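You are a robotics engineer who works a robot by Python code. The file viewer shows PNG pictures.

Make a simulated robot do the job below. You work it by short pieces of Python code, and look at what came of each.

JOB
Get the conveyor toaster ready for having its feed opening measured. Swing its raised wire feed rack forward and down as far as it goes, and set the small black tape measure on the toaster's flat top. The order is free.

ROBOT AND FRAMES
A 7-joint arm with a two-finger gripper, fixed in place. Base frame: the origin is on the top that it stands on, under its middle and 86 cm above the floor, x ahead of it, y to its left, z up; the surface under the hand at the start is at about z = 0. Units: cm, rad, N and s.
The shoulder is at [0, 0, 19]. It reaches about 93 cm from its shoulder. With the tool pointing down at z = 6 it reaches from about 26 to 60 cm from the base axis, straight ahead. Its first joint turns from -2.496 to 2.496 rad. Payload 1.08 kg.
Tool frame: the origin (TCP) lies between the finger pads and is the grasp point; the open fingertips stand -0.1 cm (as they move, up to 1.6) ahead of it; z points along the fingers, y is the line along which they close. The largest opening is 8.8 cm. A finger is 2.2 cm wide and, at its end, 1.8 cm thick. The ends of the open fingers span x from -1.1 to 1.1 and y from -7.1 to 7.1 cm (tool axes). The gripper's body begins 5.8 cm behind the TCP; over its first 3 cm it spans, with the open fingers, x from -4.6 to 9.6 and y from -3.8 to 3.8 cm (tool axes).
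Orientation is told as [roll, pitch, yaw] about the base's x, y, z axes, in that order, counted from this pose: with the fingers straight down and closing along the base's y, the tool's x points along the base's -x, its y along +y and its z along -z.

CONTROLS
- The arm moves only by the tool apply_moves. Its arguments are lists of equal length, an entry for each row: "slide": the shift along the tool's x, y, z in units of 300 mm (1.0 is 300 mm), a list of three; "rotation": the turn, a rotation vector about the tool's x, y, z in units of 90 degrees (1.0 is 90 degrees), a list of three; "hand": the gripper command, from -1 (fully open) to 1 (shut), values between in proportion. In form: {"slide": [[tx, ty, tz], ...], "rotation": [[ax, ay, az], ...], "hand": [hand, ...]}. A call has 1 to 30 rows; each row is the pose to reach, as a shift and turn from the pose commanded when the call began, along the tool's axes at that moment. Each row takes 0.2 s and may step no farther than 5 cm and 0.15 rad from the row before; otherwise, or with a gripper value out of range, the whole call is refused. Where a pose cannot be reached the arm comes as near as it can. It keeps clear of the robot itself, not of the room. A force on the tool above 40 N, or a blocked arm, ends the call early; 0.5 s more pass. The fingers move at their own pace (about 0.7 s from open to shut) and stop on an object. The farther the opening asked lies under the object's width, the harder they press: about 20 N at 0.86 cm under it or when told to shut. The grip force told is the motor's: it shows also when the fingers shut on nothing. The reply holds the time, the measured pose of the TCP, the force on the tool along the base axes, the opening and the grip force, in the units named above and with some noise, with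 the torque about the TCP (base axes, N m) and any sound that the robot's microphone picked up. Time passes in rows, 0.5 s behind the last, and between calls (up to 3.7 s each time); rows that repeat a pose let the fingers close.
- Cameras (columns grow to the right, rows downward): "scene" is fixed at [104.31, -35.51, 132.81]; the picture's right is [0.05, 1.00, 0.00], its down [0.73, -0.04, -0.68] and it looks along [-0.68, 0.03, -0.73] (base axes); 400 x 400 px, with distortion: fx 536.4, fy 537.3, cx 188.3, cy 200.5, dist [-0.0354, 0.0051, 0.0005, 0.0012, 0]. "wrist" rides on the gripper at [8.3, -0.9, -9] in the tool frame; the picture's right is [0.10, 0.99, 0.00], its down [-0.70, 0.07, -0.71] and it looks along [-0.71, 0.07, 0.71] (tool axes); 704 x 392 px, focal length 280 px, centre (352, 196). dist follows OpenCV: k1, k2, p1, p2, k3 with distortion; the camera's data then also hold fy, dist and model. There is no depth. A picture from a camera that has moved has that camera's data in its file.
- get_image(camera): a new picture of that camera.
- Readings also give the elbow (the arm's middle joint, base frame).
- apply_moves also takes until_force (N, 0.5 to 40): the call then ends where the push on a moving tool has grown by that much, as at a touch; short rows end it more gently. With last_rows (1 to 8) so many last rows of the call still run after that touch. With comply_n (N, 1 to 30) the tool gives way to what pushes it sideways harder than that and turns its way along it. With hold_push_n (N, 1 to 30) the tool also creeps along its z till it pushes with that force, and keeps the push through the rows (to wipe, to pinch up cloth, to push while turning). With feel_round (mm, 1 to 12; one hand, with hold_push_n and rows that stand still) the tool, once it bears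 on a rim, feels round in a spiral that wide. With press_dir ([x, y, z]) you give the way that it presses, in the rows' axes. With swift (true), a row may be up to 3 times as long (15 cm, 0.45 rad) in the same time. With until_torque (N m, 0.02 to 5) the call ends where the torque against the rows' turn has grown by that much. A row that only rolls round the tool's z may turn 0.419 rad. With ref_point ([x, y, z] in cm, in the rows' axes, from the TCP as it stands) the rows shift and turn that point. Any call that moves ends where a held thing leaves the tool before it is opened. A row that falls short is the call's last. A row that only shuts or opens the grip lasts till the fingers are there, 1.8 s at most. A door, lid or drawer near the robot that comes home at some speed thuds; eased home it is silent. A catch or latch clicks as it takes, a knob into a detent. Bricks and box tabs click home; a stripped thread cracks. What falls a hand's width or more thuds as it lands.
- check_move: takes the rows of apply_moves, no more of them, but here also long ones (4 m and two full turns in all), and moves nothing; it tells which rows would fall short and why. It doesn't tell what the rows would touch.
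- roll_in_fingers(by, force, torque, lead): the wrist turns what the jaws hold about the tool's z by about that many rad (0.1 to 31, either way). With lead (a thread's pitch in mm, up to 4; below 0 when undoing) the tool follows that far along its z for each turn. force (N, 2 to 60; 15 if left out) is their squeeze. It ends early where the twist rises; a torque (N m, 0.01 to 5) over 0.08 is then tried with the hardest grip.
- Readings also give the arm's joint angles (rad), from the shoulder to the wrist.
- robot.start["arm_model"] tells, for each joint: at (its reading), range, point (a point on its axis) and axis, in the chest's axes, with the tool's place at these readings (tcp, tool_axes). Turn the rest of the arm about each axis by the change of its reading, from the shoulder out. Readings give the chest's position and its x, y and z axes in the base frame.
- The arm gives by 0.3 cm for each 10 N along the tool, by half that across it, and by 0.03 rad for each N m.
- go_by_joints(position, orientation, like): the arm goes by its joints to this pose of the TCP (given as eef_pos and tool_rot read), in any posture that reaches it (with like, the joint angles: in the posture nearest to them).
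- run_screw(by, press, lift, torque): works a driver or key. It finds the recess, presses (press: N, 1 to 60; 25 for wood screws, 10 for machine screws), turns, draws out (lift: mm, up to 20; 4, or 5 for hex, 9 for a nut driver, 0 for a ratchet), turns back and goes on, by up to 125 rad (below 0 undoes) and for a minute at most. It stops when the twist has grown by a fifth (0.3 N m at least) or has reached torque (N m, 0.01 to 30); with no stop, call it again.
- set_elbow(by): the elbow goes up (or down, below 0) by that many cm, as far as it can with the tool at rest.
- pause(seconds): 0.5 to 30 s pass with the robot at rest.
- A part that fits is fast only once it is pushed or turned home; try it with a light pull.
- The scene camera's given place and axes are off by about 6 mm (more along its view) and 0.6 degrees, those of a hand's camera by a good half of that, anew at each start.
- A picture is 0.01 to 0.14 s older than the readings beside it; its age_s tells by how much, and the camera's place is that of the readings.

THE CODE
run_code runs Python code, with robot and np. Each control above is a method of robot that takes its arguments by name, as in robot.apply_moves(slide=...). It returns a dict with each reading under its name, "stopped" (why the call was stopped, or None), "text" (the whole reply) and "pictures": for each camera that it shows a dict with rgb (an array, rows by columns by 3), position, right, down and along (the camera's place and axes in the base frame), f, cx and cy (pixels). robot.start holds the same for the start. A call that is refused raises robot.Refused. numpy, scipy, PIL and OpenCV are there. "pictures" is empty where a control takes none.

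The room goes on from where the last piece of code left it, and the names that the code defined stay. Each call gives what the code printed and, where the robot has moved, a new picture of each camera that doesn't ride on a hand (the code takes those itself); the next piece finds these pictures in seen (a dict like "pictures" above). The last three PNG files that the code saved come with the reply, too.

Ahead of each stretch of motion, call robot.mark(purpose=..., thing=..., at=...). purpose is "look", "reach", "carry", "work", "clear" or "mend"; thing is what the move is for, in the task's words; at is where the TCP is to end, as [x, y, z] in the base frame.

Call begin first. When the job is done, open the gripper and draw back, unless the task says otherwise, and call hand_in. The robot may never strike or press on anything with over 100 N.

Request:
begin()

```text
The code runs in /workdir/runs/start0.
t: 0.0
eef_pos: [37.98, -8.75, 42.29]
tool_rot: [-0.002, -0.002, 0.001]
ft_force: [0.5, 0.1, -0.3]
moment: [-0.01, 0.01, 0.02]
width: 8.8
grip_force: 0.2
joint angles: [0.284, 0.112, -0.035, 0.267, 0.068, 0.578, -0.25]
elbow: [19.68, -4.09, 64.86]
chest position: [-0.06, 0.11, 27.56]
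chest axes: [[1.0, 0.0, 0.0], [0.0, 1.0, 0.0], [0.0, 0.0, 1.0]]
at 0 s; pictures: scene
```

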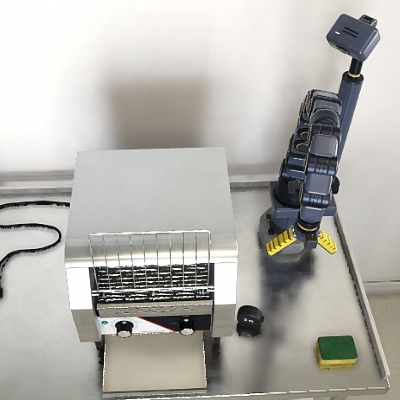

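```python
from PIL import Image
print(robot.start.keys())
print(robot.start['arm_model'])
s=robot.get_image(camera='scene'); w=robot.get_image(camera='wrist')
print(s.keys())
print(s['text'])
sp=s['pictures']['scene']; wp=w['pictures']['wrist']
for p in (sp,wp):
    print({k:v for k,v in p.items() if k!='rgb'})
Image.fromarray(sp['rgb']).resize((1200,1200),Image.LANCZOS).save('s0.png')
Image.fromarray(wp['rgb']).resize((1408,784),Image.LANCZOS).save('w0.png')
```

```text
dict_keys(['stopped', 'text', 't', 'eef_pos', 'tool_rot', 'ft_force', 'moment', 'width', 'grip_force', 'joint angles', 'elbow', 'chest position', 'chest axes', 'pictures', 'arm_model'])
{'at': [0.28431, 0.11222, -0.03543, 0.26756, 0.06789, 0.57788, -0.24958], 'range': [[-2.46091, 2.46091], [-0.41888, 0.64577], [-0.62832, 0.62832], [-0.29671, 0.64577], [-2.86234, 2.86234], [-0.68068, 0.68068], [-3.00197, 3.00197]], 'point': [[0.0, 0.0, -8.5], [1.8, -0.53, 11.04], [5.41, -1.37, 21.62], [19.64, -4.07, 37.42], [25.0, -5.44, 38.33], [38.06, -8.77, 32.24], [38.06, -8.77, 26.24]], 'axis': [[0.0, 0.0, -1.0], [0.8413, 2.8796, 0.0], [1.8118, -0.5293, -0.6611], [1.0289, 3.8561, -0.2678], [0.9562, -0.2439, 0.1616], [0.7415, 2.9069, 0.0002], [-0.0004, 0.0002, -1.0]], 'slides': [False, False, False, False, False, False, False], 'tcp': [38.05, -8.77, 14.75], 'tool_axes': [[-1.0, 0.0001, 0.0004], [0.0001, 1.0, 0.0002], [-0.0004, 0.0002, -1.0]]}
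dict_keys(['stopped', 'text', 'taken', 'pictures'])
taken
{'position': array([104.31, -35.51, 132.81]), 'right': array([0.0508, 0.9987, 0.    ]), 'down': array([ 0.7313, -0.0372, -0.6811]), 'along': array([-0.6802,  0.0346, -0.7322]), 'f': 536.4, 'cx': 188.3, 'cy': 200.5, 'fy': 537.3, 'dist': array([-0.0354,  0.0051,  0.0005,  0.0012,  0.    ]), 'model': 'radial', 'age_s': 0.074}
{'position': array([29.62, -9.56, 51.26]), 'right': array([-1.031e-01,  9.947e-01, -1.000e-04]), 'down': array([0.702 , 0.0728, 0.7084]), 'along': array([ 0.7046,  0.073 , -0.7058]), 'f': 280.1, 'cx': 352.0, 'cy': 196.0, 'age_s': 0.08}
at 0 s; pictures: s0.png, w0.png
```

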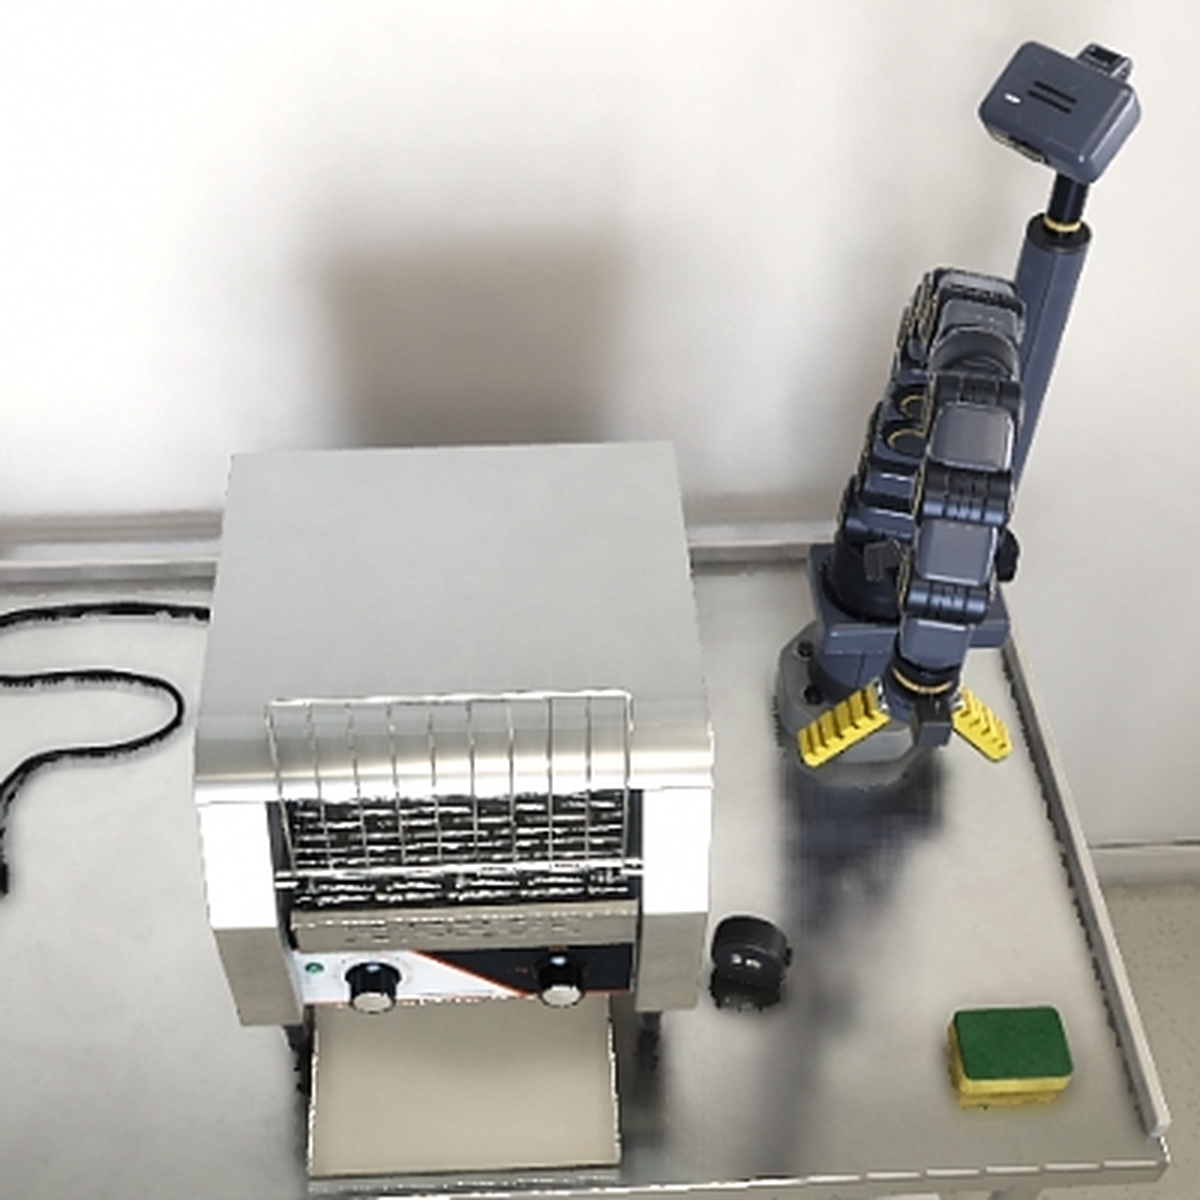

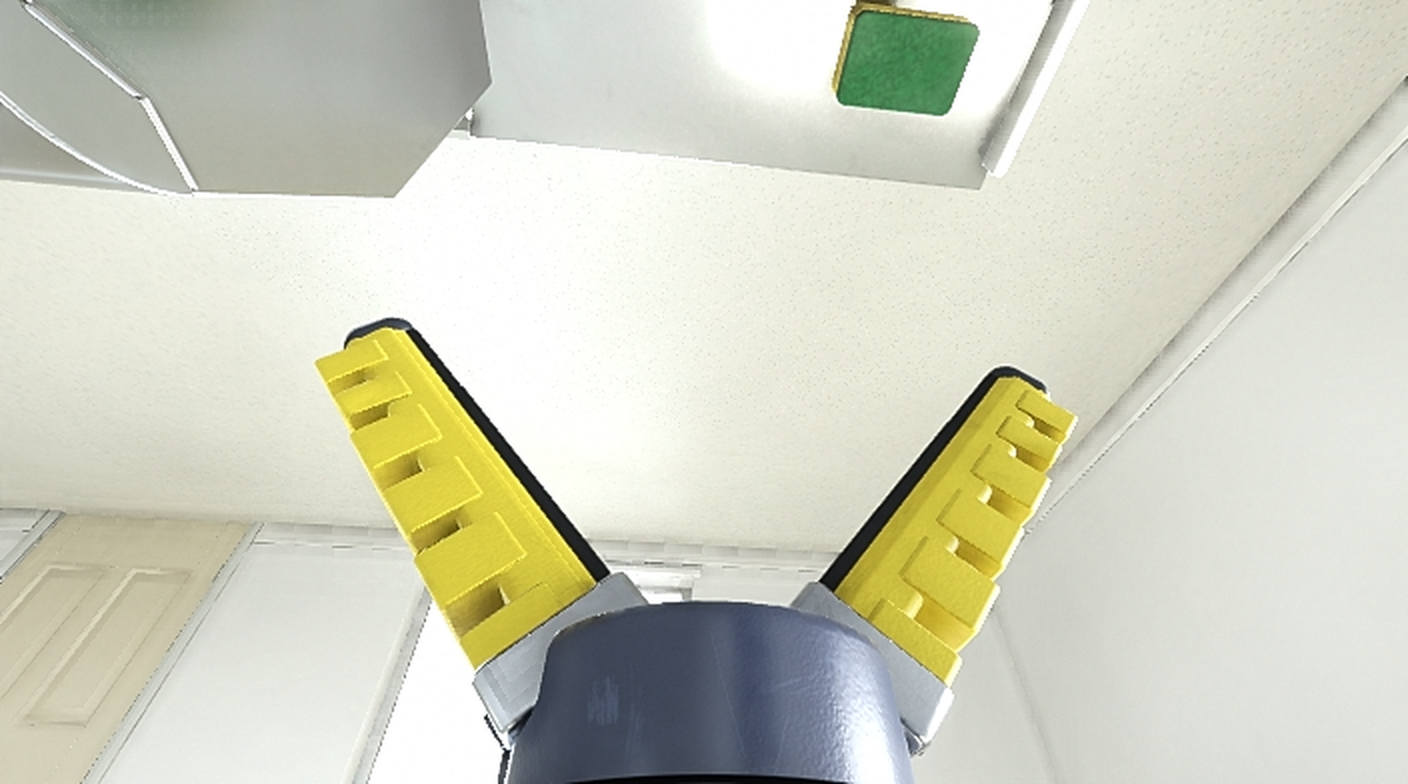

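```python
import cv2
from scipy.spatial.transform import Rotation as Rot
def ray(p,u,v):
    fy=p.get('fy',p['f'])
    if 'dist' in p:
        K=np.array([[p['f'],0,p['cx']],[0,fy,p['cy']],[0,0,1]])
        x,y=cv2.undistortPoints(np.array([[[u,v]]],float),K,np.array(p['dist']))[0,0]
    else:
        x=(u-p['cx'])/p['f']; y=(v-p['cy'])/fy
    d=np.array(p['along'])+x*np.array(p['right'])+y*np.array(p['down'])
    return np.array(p['position'],float),d/np.linalg.norm(d)
def hit(p,u,v,val=0,ax=2):
    o,d=ray(p,u,v); return o+d*(val-o[ax])/d[ax]
def proj(p,P):
    q=np.array(P,float)-p['position']
    c=np.array([q@p['right'],q@p['down'],q@p['along']])
    x,y=c[0]/c[2],c[1]/c[2]
    if 'dist' in p:
        k1,k2,p1,p2,k3=p['dist']; r2=x*x+y*y; g=1+k1*r2+k2*r2*r2
        x,y=x*g+2*p1*x*y+p2*(r2+2*x*x), y*g+p1*(r2+2*y*y)+2*p2*x*y
    return np.array([p['cx']+p['f']*x,p['cy']+p.get('fy',p['f'])*y])
def tri(*obs):
    A=np.zeros((3,3));b=np.zeros(3)
    rs=[ray(*o) for o in obs]
    for o,d in rs:
        M=np.eye(3)-np.outer(d,d);A+=M;b+=M@o
    X=np.linalg.solve(A,b)
    return X,[float(np.linalg.norm(np.cross(X-o,d))) for o,d in rs]
def avg(cam,n=6):
    ps=[robot.get_image(camera=cam)['pictures'][cam] for i in range(n)]
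    p=dict(ps[-1]); p['rgb']=np.mean([q['rgb'].astype(float) for q in ps],0).astype(np.uint8); return p
def crop(p,x0,y0,x1,y1,k,name,grid=10,gamma=1):
    a=p['rgb'][y0:y1,x0:x1]
    a=(255*(a/255.)**gamma).astype(np.uint8)
    a=cv2.resize(a,None,fx=k,fy=k,interpolation=cv2.INTER_CUBIC)
    if grid:
        for x in range((x0//grid+1)*grid,x1,grid):
            X=int((x-x0+.5)*k); cv2.line(a,(X,0),(X,8),(255,0,0),1); cv2.putText(a,str(x),(X-12,20),0,.4,(255,0,0),1)
        for y in range((y0//grid+1)*grid,y1,grid):
            Y=int((y-y0+.5)*k); cv2.line(a,(0,Y),(8,Y),(255,0,0),1); cv2.putText(a,str(y),(10,Y+4),0,.4,(255,0,0),1)
    Image.fromarray(a).save(name)
S0=avg('scene',8); W0=avg('wrist',3)
crop(S0,50,210,280,400,6,'a.png')
crop(S0,220,290,280,350,16,'b.png',gamma=.6)
crop(W0,0,0,280,130,5,'c.png',grid=20)
for n,(u,v) in dict(tape=(250,328),sponge=(337,365),edge=(388,388),leg=(216,343),legl=(99,349)).items(): print(n,hit(S0,u,v))
```

```text
tape [ 29.96598689 -14.59998395   0.        ]
sponge [42.10006069  6.9671081   0.        ]
edge [49.08049389 18.60621404  0.        ]
leg [ 34.0330395  -24.41178513   0.        ]
legl [ 34.25894974 -56.09059679   0.        ]
at 0 s; pictures: a.png, b.png, c.png
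```

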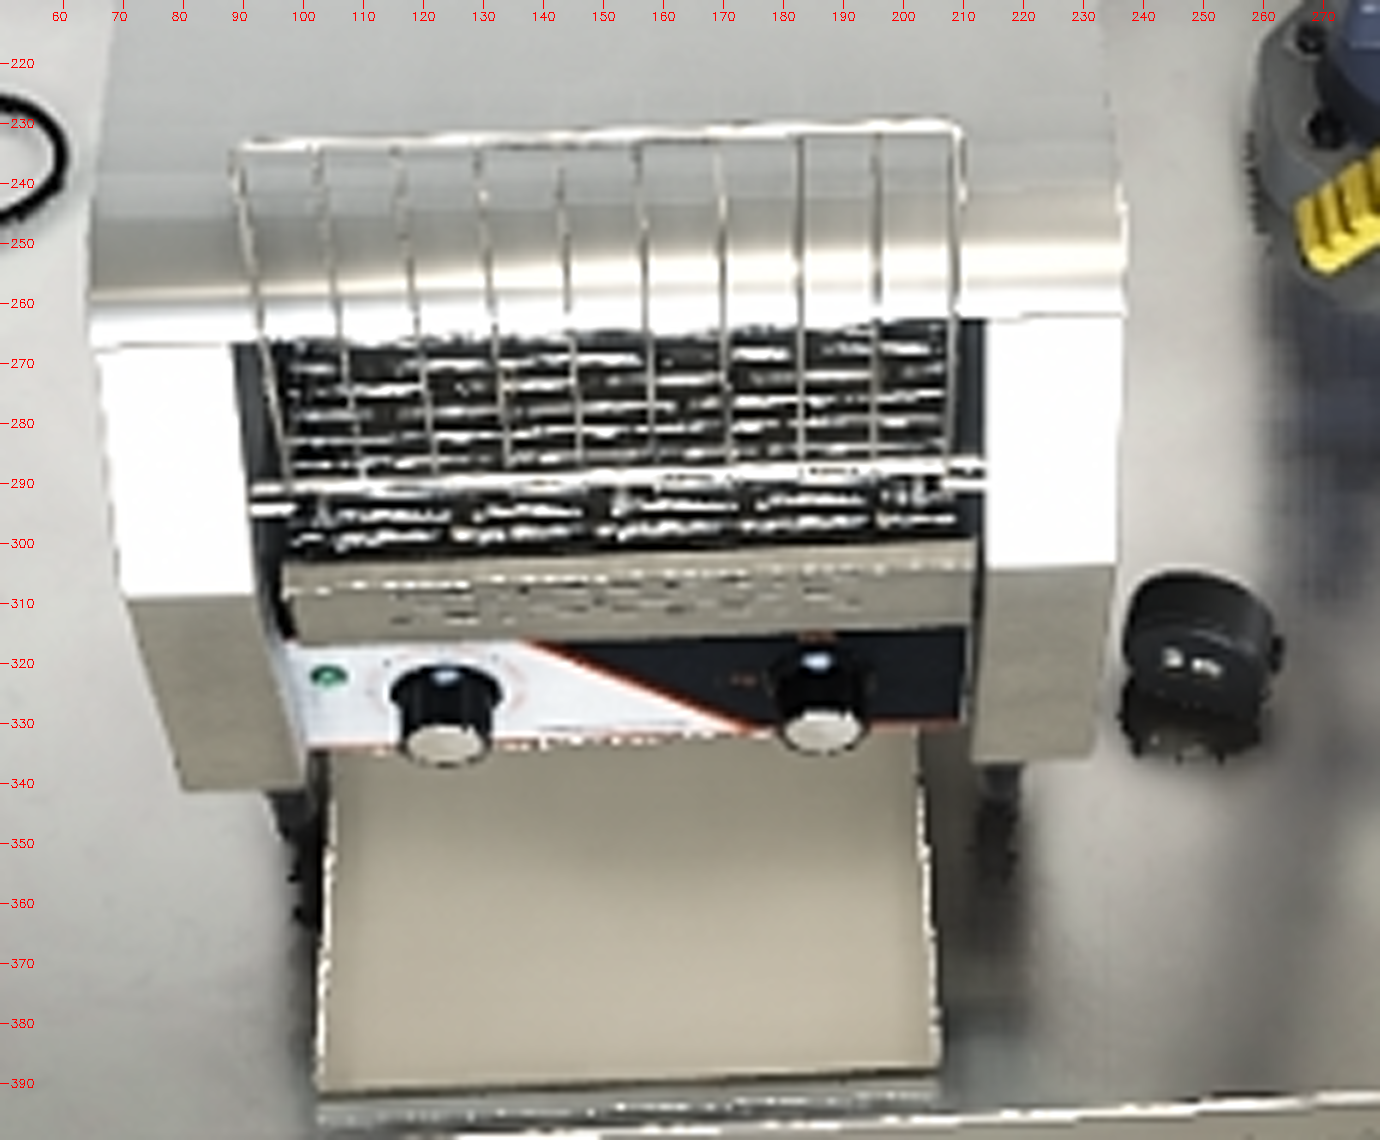

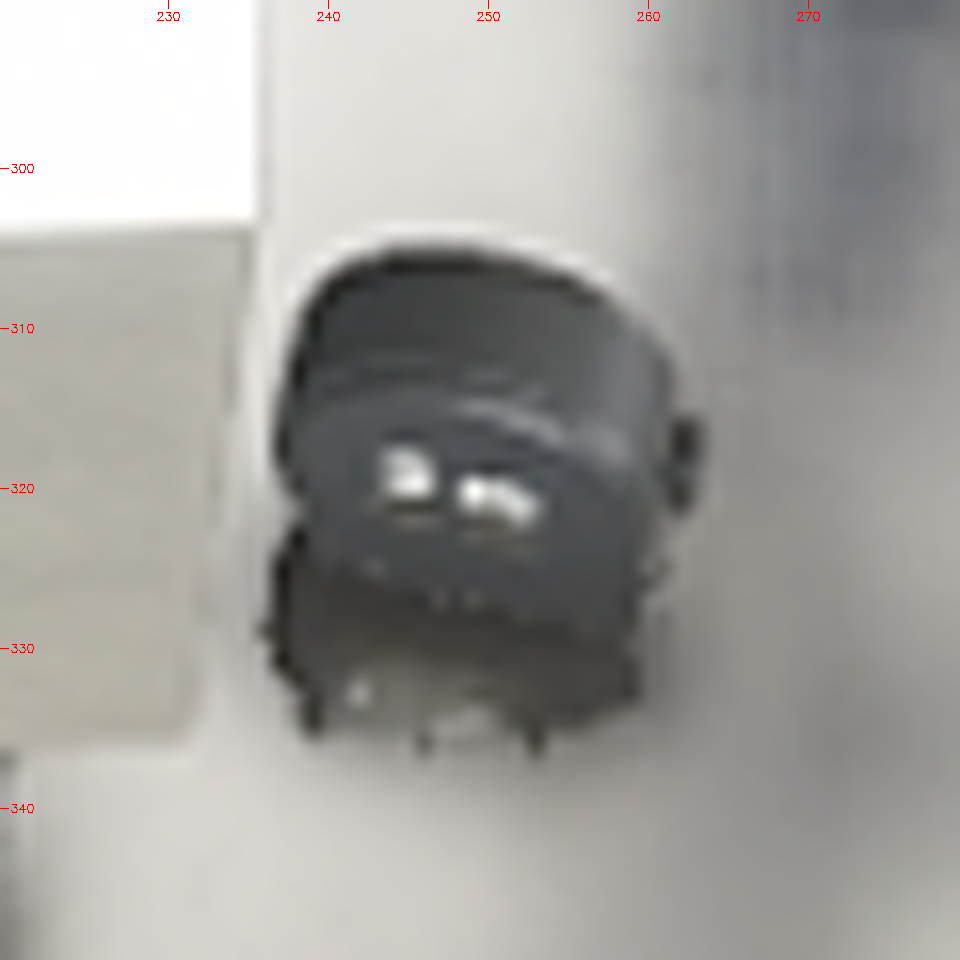

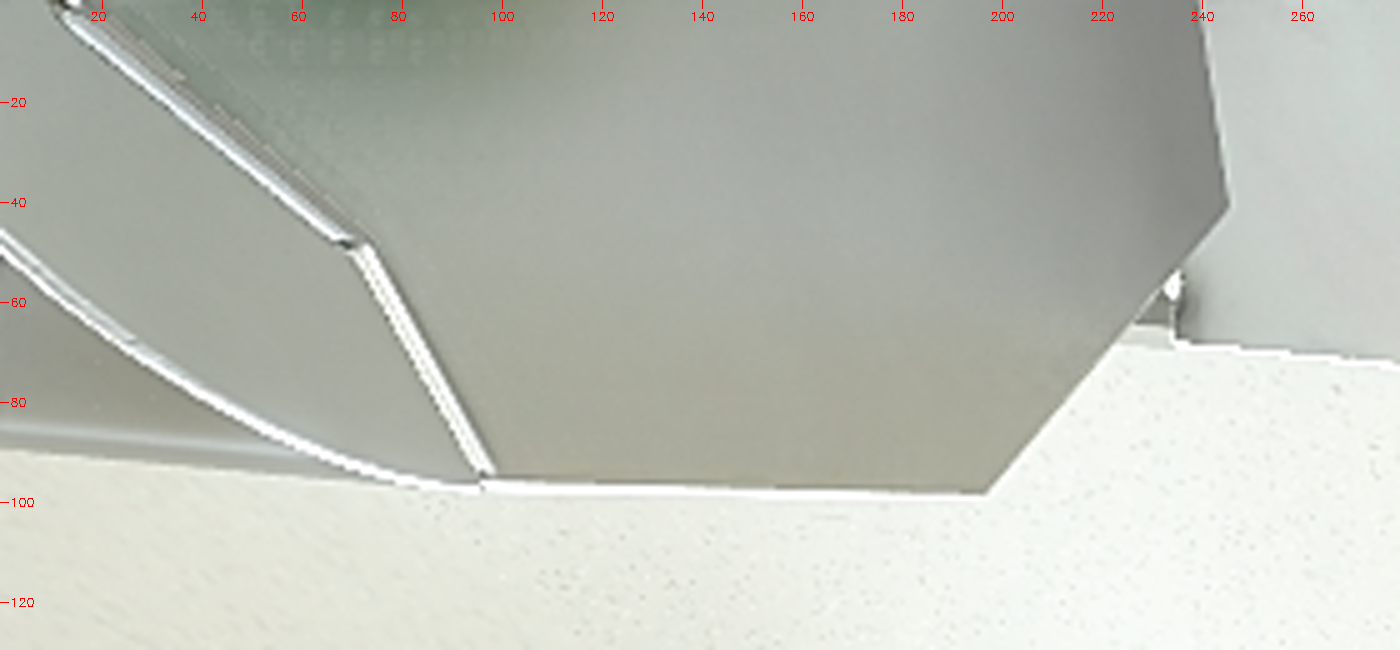

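```python
for a,b in [((231.5,336),(245.3,41)),((235,303.5),(197,98.2)),((236.7,262),(97,96)),((388,387),(490,93.5))]:
    print(tri((S0,*a),(W0,*b)))
for n,(u,v) in dict(backR=(224,147),backL=(77,151.5)).items():
    print(n,hit(S0,u,v,-21.5,1),hit(S0,u,v,40))
crop(S0,50,130,260,280,6,'a.png')
for u,v in [(239,324),(258,330),(260,326)]: print(hit(S0,u,v))
for z in (3,4,5,6): print(z,hit(S0,249,309,z))
```

```text
(array([ 40.93168407, -21.32088491,  15.62835442]), [0.5634603857326763, 0.5634603857326871])
(array([ 40.89705126, -21.36070475,  30.01372343]), [0.6200280133722617, 0.620028013372258])
(array([ 36.33817177, -21.13582083,  39.05602439]), [0.6284847755299685, 0.6284847755299683])
(array([49.77443082, 17.72246411,  2.25700383]), [0.039650151400667036, 0.03965015140065223])
backR [  4.07866633 -21.5         43.98686538] [ -0.42026107 -20.871155    40.        ]
backL [166.82770908 -21.5        188.08916069] [ -0.65303683 -59.03184953  40.        ]
[ 28.56262881 -17.50522798   0.        ]
[ 30.69862058 -12.46816464   0.        ]
[ 29.49134974 -11.74055424   0.        ]
3 [ 25.73265163 -14.59085663   3.        ]
4 [ 26.33797748 -14.75200864   4.        ]
5 [ 26.94330333 -14.91316066   5.        ]
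6 [ 27.54862918 -15.07431268   6.        ]
at 0 s; pictures: a.png
```

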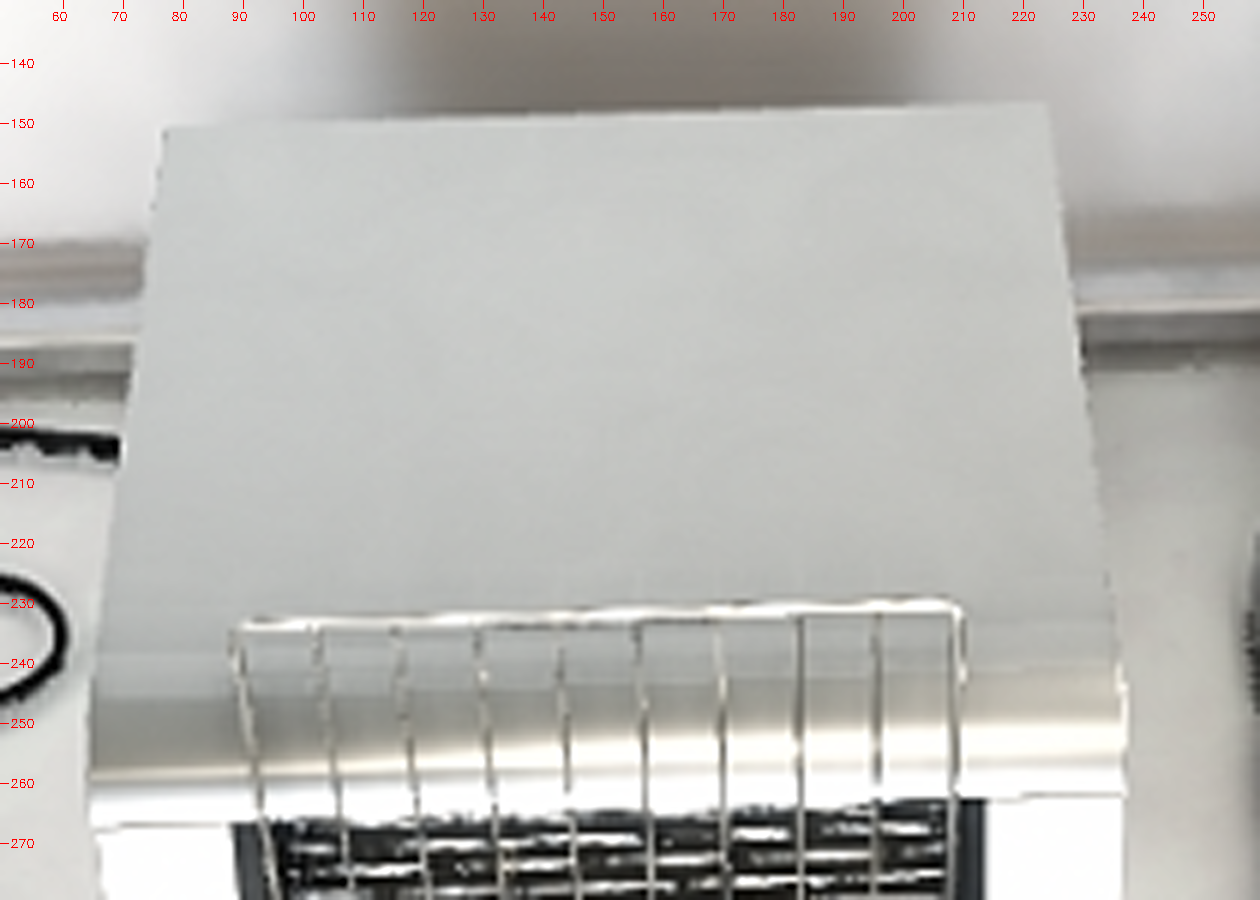

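```python
AM=robot.start['arm_model']; CH=np.array(robot.start['chest position'])
R0=np.array([[-1,0,0],[0,1,0],[0,0,-1.]])
def Rtool(rpy): return Rot.from_euler('xyz',rpy).as_matrix()@R0
def rpy_of(R): return Rot.from_matrix(R@R0.T).as_euler('xyz')
def fk(q):
    R=np.eye(3);t=np.zeros(3);pts=[];Rs=[]
    for i in range(7):
        p=np.array(AM['point'][i]);a=np.array(AM['axis'][i])
        pts.append(R@p+t+CH)
        Ri=Rot.from_rotvec(a*(q[i]-AM['at'][i])).as_matrix()
        t=R@(p-Ri@p)+t;R=R@Ri;Rs.append(R)
    return R@np.array(AM['tcp'])+t+CH,R@np.array(AM['tool_axes']).T,np.array(pts)
from scipy.optimize import least_squares
RG=np.array(AM['range']); SC=np.array([np.linalg.norm(a) for a in AM['axis']])
def ik(P,R,q0):
    def f(q):
        p,r,_=fk(q); return np.r_[p-P,30*Rot.from_matrix(r@R.T).as_rotvec(),0.05*(q-q0)*SC]
    s=least_squares(f,np.clip(q0,RG[:,0]+1e-4,RG[:,1]-1e-4),bounds=(RG[:,0],RG[:,1])); return s.x,np.linalg.norm(s.fun[:6])
cmdP=np.array([38.0,-8.72,42.3]); cmdR=Rtool([0,0,0])
def rows(poses,P0=None,Rc=None):
    P0=cmdP if P0 is None else P0; Rc=cmdR if Rc is None else Rc
    sl=[(Rc.T@(np.array(p)-P0)/30).tolist() for p,R,h in poses]
    ro=[(Rot.from_matrix(Rc.T@R).as_rotvec()/(np.pi/2)).tolist() for p,R,h in poses]
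    return dict(slide=sl,rotation=ro,hand=[float(h) for p,R,h in poses])
np.set_printoptions(precision=2,suppress=True,linewidth=150)
q0=np.array(AM['at'])
print(fk(q0))
for lean in (0,10,20):
    R=Rot.from_rotvec(np.radians(lean)*np.array([-np.sin(np.radians(67)),np.cos(np.radians(67)),0])).as_matrix()@Rtool([0,0,np.radians(-113)])
    P=np.array([28,-14.3,3.5])
    q,e=ik(P,R,q0+np.array([0,0,0,0,0,0,1.8])); print(lean,R[:,2],q,e);print(fk(q)[2])
    print(robot.check_move(**rows([(P-R[:,2]*25,R,-1),(P,R,-1)]))['text'])
im=cv2.resize(S0['rgb'][180:290,250:360],None,fx=10,fy=10,interpolation=cv2.INTER_CUBIC)
for dy in (-7.1,-4.4,4.4,7.1):
    for dx in (-1.1,1.1):
        u,v=proj(S0,cmdP+[dx,dy,0.1]); cv2.circle(im,(int((u-250+.5)*10),int((v-180+.5)*10)),4,(255,0,0),-1)
u,v=proj(S0,[0,0,0]); cv2.circle(im,(int((u-250+.5)*10),int((v-180+.5)*10)),4,(0,255,0),-1)
Image.fromarray(im).save('a.png')
```

```text
(array([37.99, -8.66, 42.31]), array([[-1.,  0., -0.],
       [ 0.,  1.,  0.],
       [ 0.,  0., -1.]]), array([[-0.06,  0.11, 19.06],
       [ 1.74, -0.42, 38.6 ],
       [ 5.35, -1.26, 49.18],
       [19.58, -3.96, 64.98],
       [24.94, -5.33, 65.89],
       [38.  , -8.66, 59.8 ],
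       [38.  , -8.66, 53.8 ]]))
0 [ 0.  0. -1.] [ 0.47  0.41  0.01  0.4  -0.02  0.1   1.5 ] 0.0003711577765784097
[[ -0.06   0.11  19.06]
 [  1.61  -0.75  38.6 ]
 [ 11.17  -5.38  42.19]
 [ 30.07 -15.35  40.56]
 [ 31.6  -16.13  35.22]
 [ 28.   -14.3   20.99]
 [ 28.   -14.31  14.99]]
every row is in reach
10 [-0.07 -0.16 -0.98] [ 0.61  0.41 -0.29  0.39  0.06  0.13  1.85] 0.0003797770986041805
[[ -0.06   0.11  19.06]
 [  1.47  -0.97  38.6 ]
 [ 10.22  -6.87  42.39]
 [ 31.46  -8.48  40.06]
 [ 33.18  -9.57  34.83]
 [ 29.18 -11.51  20.73]
 [ 28.78 -12.47  14.82]]
every row is in reach
20 [-0.13 -0.31 -0.94] [ 0.66  0.4  -0.47  0.36  0.01  0.18  2.18] 0.00040693594783536454
[[ -0.06   0.11  19.06]
 [  1.42  -1.04  38.6 ]
 [  9.87  -7.27  42.55]
 [ 30.55  -3.08  38.79]
 [ 32.76  -4.06  33.74]
 [ 30.34  -8.8   19.94]
 [ 29.54 -10.69  14.3 ]]
every row is in reach
at 0 s; pictures: scene, a.png
```

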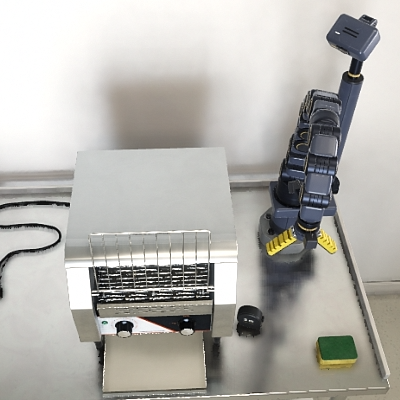

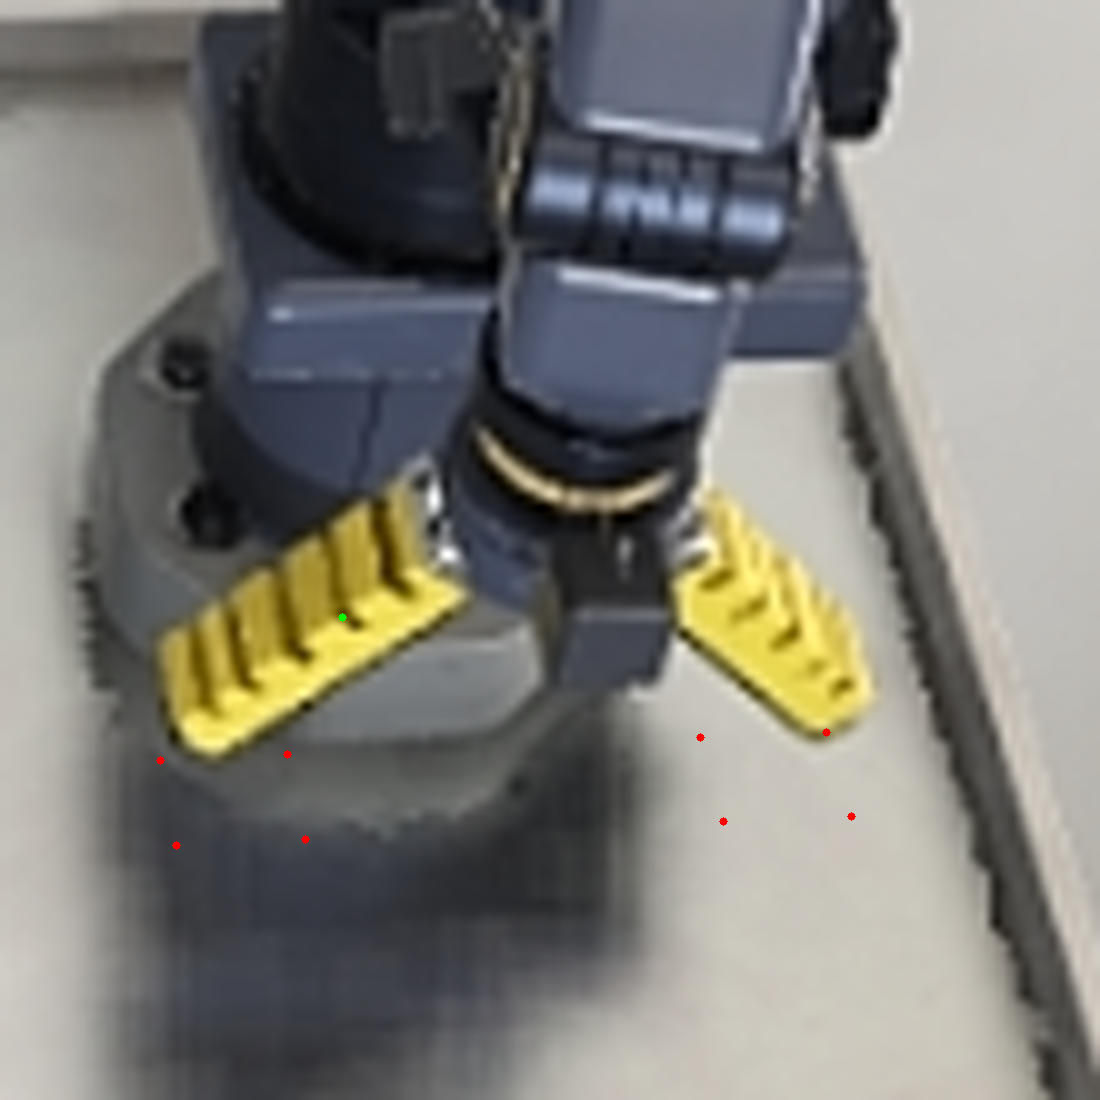

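```python
from scipy.spatial.transform import Slerp
from scipy.interpolate import CubicSpline, PchipInterpolator
cmdH=-1.0
def Rl(phi,lean):
    # tool x heading phi (deg), lean (deg) about the closing axis: fingers point away from the camera side
    a=np.radians(phi)
    return Rot.from_rotvec(np.radians(lean)*np.array([-np.sin(a),np.cos(a),0])).as_matrix()@Rtool([0,0,a-np.pi])
def ease(n,acc=0.25):
    t=(np.arange(n)+.5)/n; v=np.minimum(1,np.minimum(t,1-t)/acc); s=np.cumsum(v); return s/s[-1]
def path(wps,step=3.5,rstep=0.125,h=None,nmin=2):
    Ps=[cmdP]+[np.array(w[0],float) for w in wps]; Rs=[cmdR]+[w[1] for w in wps]
    d=[max(np.linalg.norm(Ps[i+1]-Ps[i])/step,Rot.from_matrix(Rs[i].T@Rs[i+1]).magnitude()/rstep,1e-3) for i in range(len(wps))]
    T=np.r_[0,np.cumsum(d)]
    sp=PchipInterpolator(T,np.array(Ps)); sl=Slerp(T,Rot.from_matrix(Rs))
    n=max(nmin,int(np.ceil(T[-1]))+2); s=ease(n,min(.5,2/n))
    h=cmdH if h is None else h
    return [(sp(x*T[-1]),sl(min(x*T[-1],T[-1])).as_matrix(),cmdH+(h-cmdH)*x) for x in s]
def go(poses,**kw):
    global cmdP,cmdR,cmdH,last
    r=robot.apply_moves(**rows(poses),**kw); last=r
    print(r['text'])
    if r['stopped'] or np.linalg.norm(np.array(r['eef_pos'])-poses[-1][0])>0.6:
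        cmdP=np.array(r['eef_pos'],float); cmdR=Rtool(r['tool_rot']); print('resynced')
    else:
        cmdP=np.array(poses[-1][0],float); cmdR=poses[-1][1]
    cmdH=poses[-1][2]
    return r
Rg=Rl(67,12); G=np.array([30,-14.4,3.5])
P1=G-Rg[:,2]*17
ps=path([(P1,Rg)])
print(len(ps),P1)
print(robot.check_move(**rows(ps))['text'])
robot.mark(purpose='reach',thing='small black tape measure',at=P1.tolist())
r=go(ps)
W1=avg('wrist',3); S1=avg('scene',4)
crop(W1,0,0,704,392,2,'w.png',grid=50)
```

```text
18 [ 31.38 -11.15  20.13]
every row is in reach
t: 4.0
eef_pos: [31.37, -11.19, 19.95]
tool_rot: [-0.001, -0.207, -1.975]
ft_force: [-0.1, 0.3, -0.4]
moment: [-0.03, -0.02, 0.03]
width: 8.8
grip_force: 0.0
joint angles: [0.37, 0.115, -0.37, 0.515, 0.688, 0.279, 1.358]
elbow: [23.78, 2.52, 53.71]
joints allow a turn about the tool's z of: [1.745, -5.411]
chest position: [-0.06, 0.11, 27.56]
chest axes: [[1.0, 0.0, 0.0], [0.0, 1.0, 0.0], [0.0, 0.0, 1.0]]
at 4 s; pictures: scene, w.png
```

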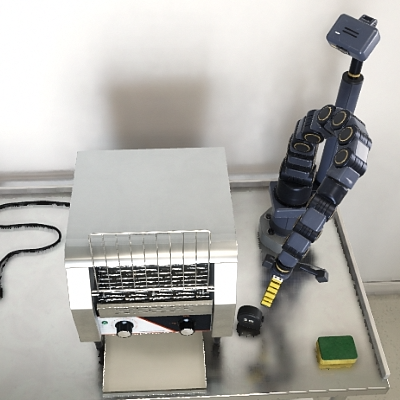

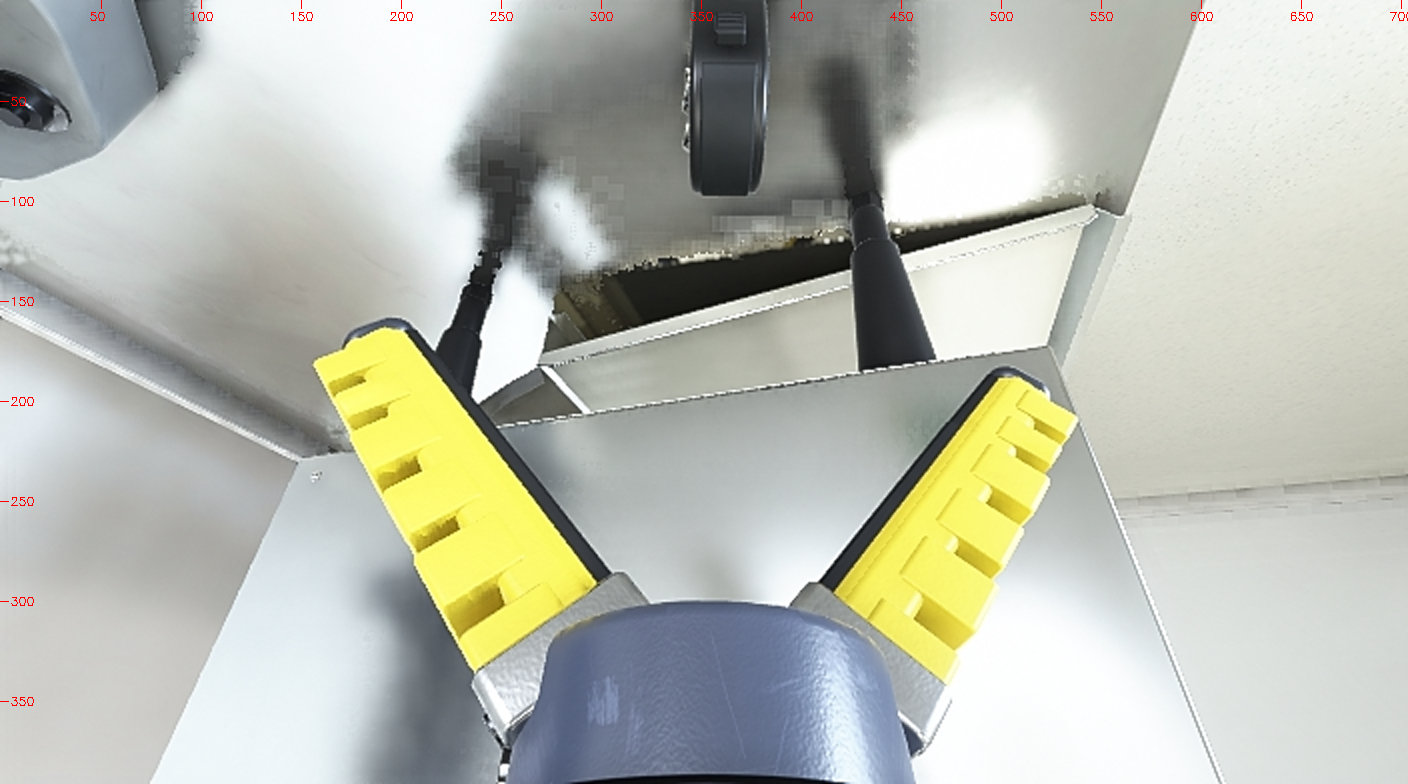

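```python
crop(W1,310,0,420,110,9,'a.png',gamma=.7)
print({k:v for k,v in W1.items() if k!='rgb'})
print('corner',tri((W0,245.3,41),(W1,524,172.5)))
for z in (2,3,4,5,6):
    print(z,[hit(W1,u,v,z) for u,v in [(346,5),(345,45),(346,88),(383,5),(384,45),(381,88),(363,97)]])
print('leg',hit(W1,432,98),hit(W1,243,128))
print('table edge',hit(W1,562,107),hit(W1,597,2),hit(W0,490,93.5),hit(W0,236,68))
print('scene edge',hit(S0,388,387),hit(S0,210,394))
X=tri((W0,245.3,41),(W1,524,172.5))[0]; print(proj(S0,X))
```

```text
{'position': array([34.27, -1.7 , 27.01]), 'right': array([ 0.95, -0.3 , -0.02]), 'down': array([-0.15, -0.53,  0.84]), 'along': array([-0.26, -0.8 , -0.55]), 'f': 280.1, 'cx': 352.0, 'cy': 196.0, 'age_s': 0.093}
corner (array([ 41.54, -21.39,  13.8 ]), [0.20557452828975198, 0.2055745282897591])
2 [array([ 30.15, -11.37,   2.  ]), array([ 29.04, -14.39,   2.  ]), array([ 27.73, -18.62,   2.  ]), array([ 32.97, -12.22,   2.  ]), array([ 32.38, -15.39,   2.  ]), array([ 31.17, -19.64,   2.  ]), array([ 29.11, -20.18,   2.  ])]
3 [array([ 30.31, -10.98,   3.  ]), array([ 29.25, -13.88,   3.  ]), array([ 27.99, -17.95,   3.  ]), array([ 33.03, -11.8 ,   3.  ]), array([ 32.46, -14.84,   3.  ]), array([ 31.3 , -18.92,   3.  ]), array([ 29.31, -19.44,   3.  ])]
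4 [array([ 30.48, -10.59,   4.  ]), array([ 29.46, -13.37,   4.  ]), array([ 28.25, -17.27,   4.  ]), array([ 33.08, -11.38,   4.  ]), array([ 32.54, -14.29,   4.  ]), array([ 31.42, -18.21,   4.  ]), array([ 29.52, -18.7 ,   4.  ])]
5 [array([ 30.64, -10.21,   5.  ]), array([ 29.67, -12.86,   5.  ]), array([ 28.51, -16.59,   5.  ]), array([ 33.13, -10.96,   5.  ]), array([ 32.61, -13.75,   5.  ]), array([ 31.54, -17.49,   5.  ]), array([ 29.73, -17.96,   5.  ])]
6 [array([30.81, -9.82,  6.  ]), array([ 29.88, -12.36,   6.  ]), array([ 28.77, -15.92,   6.  ]), array([ 33.18, -10.54,   6.  ]), array([ 32.69, -13.2 ,   6.  ]), array([ 31.67, -16.77,   6.  ]), array([ 29.93, -17.22,   6.  ])]
leg [ 36.21 -24.01   0.  ] [ 12.42 -21.86   0.  ]
table edge [ 50.54 -29.53   0.  ] [ 50.13 -18.06   0.  ] [50.7  18.93  0.  ] [ 50.86 -28.09  -0.  ]
scene edge [48.82 18.69  0.  ] [ 48.15 -27.15   0.  ]
[233.15 342.95]
at 4 s; pictures: a.png
```

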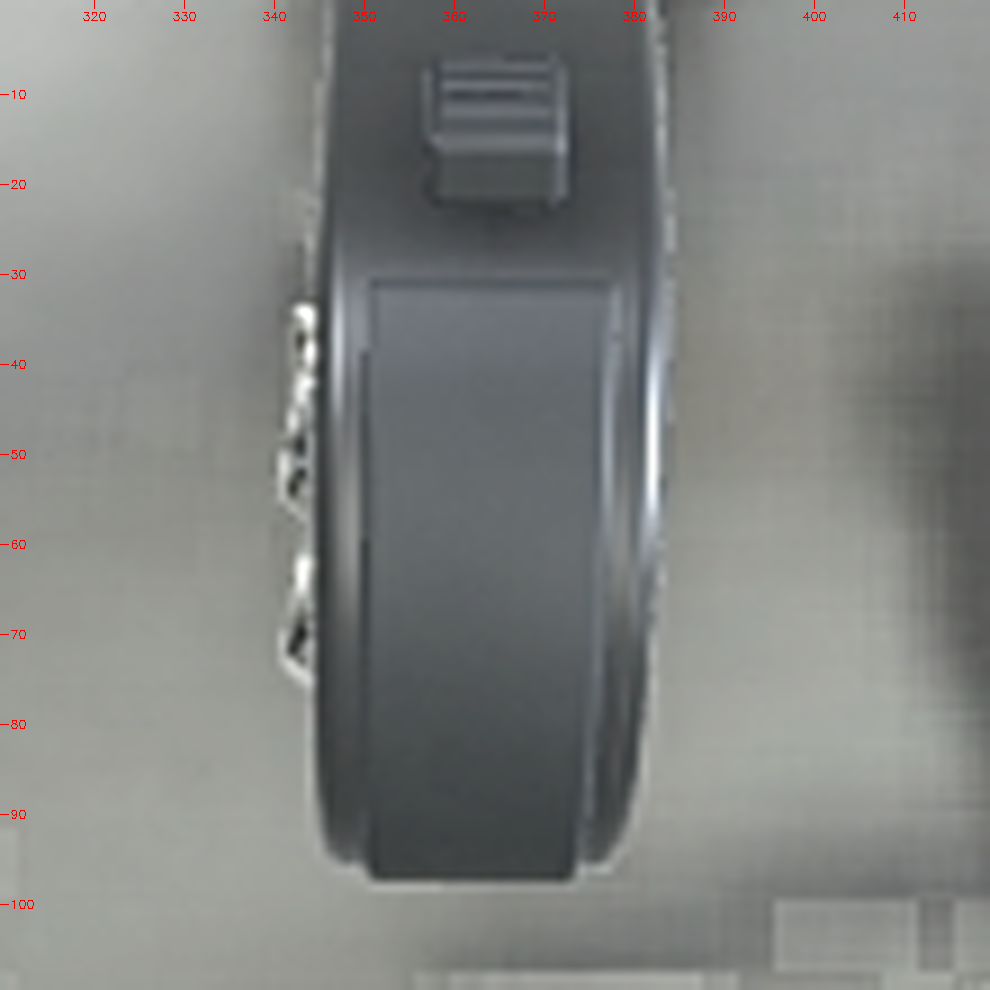

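```python
def adj(p,x):
    q=dict(p);R=Rot.from_rotvec(x[:3]).as_matrix()
    for k in ('right','down','along'): q[k]=R@p[k]
    q['position']=p['position']+x[3:6]; return q
def res(x):
    S=adj(S0,x); e=[]
    e+=list((proj(S,[41.54,-21.39,13.8])-[231.5,336])/1.)
    e+=list((proj(S,[50.7,18.93,0])-[388.5,387.5])/1.5)
    for a,b in [((235,303.5),(197,98.2)),((236.7,262),(97,96))]:
        e.append(tri((S,*a),(W0,*b))[1][0]/0.15)
    e+=list((proj(S,[39.1,-8.72,42.5])-[301.3,253.8])/2.)
    return np.r_[e,x[:3]/0.0105,x[3:]/0.6]
xs=least_squares(res,np.zeros(6)); print(xs.x*[57.3,57.3,57.3,1,1,1],xs.fun); XS=xs.x
S=adj(S0,XS)
for a,b in [((231.5,336),(245.3,41)),((235,303.5),(197,98.2)),((236.7,262),(97,96))]:
    print(tri((S,*a),(W0,*b)))
print('button',tri((S,262,318),(W1,364.5,11)))
for u,v in [(239,324),(258,330)]: print(hit(S,u,v))
for z in (5,5.5,6,6.5): print(z,hit(S,248,309,z),hit(W1,363.5,60,z))
for z in (40,41,42,43): print(z,hit(S,223.5,147,z),hit(S,77,151.3,z),hit(S,233.5,225,z),hit(S,67.3,228,z))
print([hit(W0,u,v,-21.3,1) for u,v in [(97,96),(60,88),(30,70),(0,47),(70,48),(12,0)]])
```

```text
[ 0.17 -0.58  0.04  0.24  0.03 -0.36] [-0.07 -0.24  0.12 -0.3   0.64  0.13 -0.88  0.7   0.28 -0.97  0.07  0.41  0.05 -0.6 ]
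(array([ 41.69, -21.36,  13.93]), [0.034015376298715344, 0.03401537629871019])
(array([ 41.73, -21.48,  28.84]), [0.09609939763544743, 0.09609939763545297])
(array([ 37.1 , -21.32,  38.16]), [0.019813873092646154, 0.01981387309264413])
button (array([ 31.62, -11.39,   4.12]), [0.08720607861047314, 0.08720607861046376])
[ 30.74 -17.29   0.  ]
[ 32.84 -12.28   0.  ]
5 [ 29.1  -15.01   5.  ] [ 30.74 -14.48   5.  ]
5.5 [ 29.39 -15.09   5.5 ] [ 30.82 -14.19   5.5 ]
6 [ 29.69 -15.17   6.  ] [ 30.9 -13.9   6. ]
6.5 [ 29.99 -15.25   6.5 ] [ 30.98 -13.61   6.5 ]
40 [  2.27 -20.99  40.  ] [  2.13 -58.44  40.  ] [ 28.27 -21.2   40.  ] [ 27.4  -58.34  40.  ]
41 [  3.38 -21.15  41.  ] [  3.24 -58.2   41.  ] [ 29.09 -21.36  41.  ] [ 28.23 -58.09  41.  ]
42 [  4.49 -21.31  42.  ] [  4.35 -57.95  42.  ] [ 29.92 -21.51  42.  ] [ 29.07 -57.84  42.  ]
43 [  5.59 -21.46  43.  ] [  5.46 -57.7   43.  ] [ 30.74 -21.66  43.  ] [ 29.9  -57.59  43.  ]
[array([ 37.11, -21.3 ,  38.15]), array([ 36.03, -21.3 ,  39.68]), array([ 35.02, -21.3 ,  40.36]), array([ 34.07, -21.3 ,  40.81]), array([ 34.93, -21.3 ,  38.15]), array([ 32.97, -21.3 ,  39.36])]
at 4 s; pictures: none, as the robot has not moved
```

```python
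Rg=Rl(73.5,12); G=np.array([30.5,-15.0,3.6])
ps=path([(G,Rg)],step=3.0,h=-0.6)
print(robot.check_move(**rows(ps))['text'])
robot.mark(purpose='reach',thing='small black tape measure',at=G.tolist())
r=go(ps)
W2=avg('wrist',3)
crop(W2,0,0,704,392,2,'w.png',grid=50)
print(proj(W2,r['eef_pos']))
```

```text
every row is in reach
t: 6.2
eef_pos: [30.73, -14.92, 3.53]
tool_rot: [0.001, -0.21, -1.859]
ft_force: [0.2, -0.3, 0.6]
moment: [0.01, 0.0, -0.04]
width: 7.08
grip_force: 2.1
joint angles: [0.403, 0.29, -0.236, 0.536, 0.639, 0.052, 1.182]
elbow: [30.59, -5.34, 41.98]
joints allow a turn about the tool's z of: [2.269, -5.76]
chest position: [-0.06, 0.11, 27.56]
chest axes: [[1.0, 0.0, 0.0], [0.0, 1.0, 0.0], [0.0, 0.0, 1.0]]
[361.81 183.95]
at 6 s; pictures: scene, w.png
```

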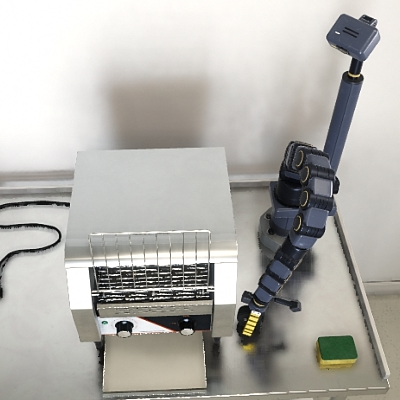

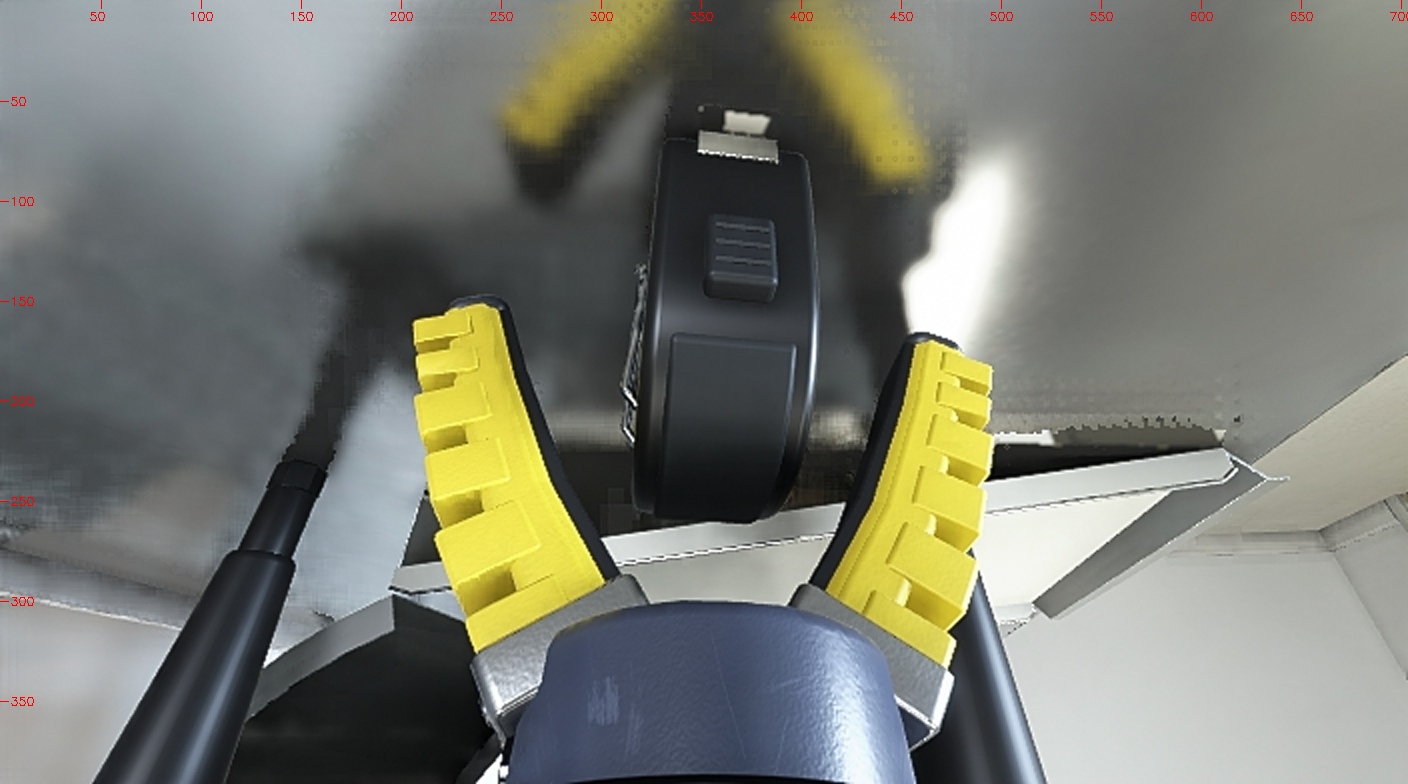

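```python
print(tri((W1,364.5,11),(W2,370.5,124)),tri((W1,364,31),(W2,366,169)),tri((W1,342.5,74),(W2,313,219)),tri((W1,342.5,55),(W2,313,198)))
r=go([(cmdP,cmdR,1.0)])
W3=avg('wrist',2)
crop(W3,0,0,704,392,2,'w.png',grid=50)
```

```text
(array([ 31.59, -11.57,   3.55]), [0.0341391569210405, 0.034139156921043294]) (array([ 31.32, -12.39,   4.76]), [0.039653000652252864, 0.039653000652257235]) (array([ 28.61, -15.22,   4.92]), [0.03692524419094779, 0.03692524419095405]) (array([ 29.14, -13.59,   4.94]), [0.061002543623035095, 0.06100254362302658])
t: 7.2
eef_pos: [30.61, -15.02, 3.68]
tool_rot: [0.001, -0.21, -1.859]
ft_force: [-0.8, 0.8, 3.6]
mean force: [0.15, 0.09, 1.05]
moment: [0.02, 0.08, 0.0]
width: 2.67
grip_force: 22.0
joint angles: [0.403, 0.288, -0.236, 0.536, 0.641, 0.054, 1.182]
elbow: [30.62, -5.34, 42.17]
joints allow a turn about the tool's z of: [2.269, -5.76]
chest position: [-0.06, 0.11, 27.56]
chest axes: [[1.0, 0.0, 0.0], [0.0, 1.0, 0.0], [0.0, 0.0, 1.0]]
at 7 s; pictures: scene, w.png
```

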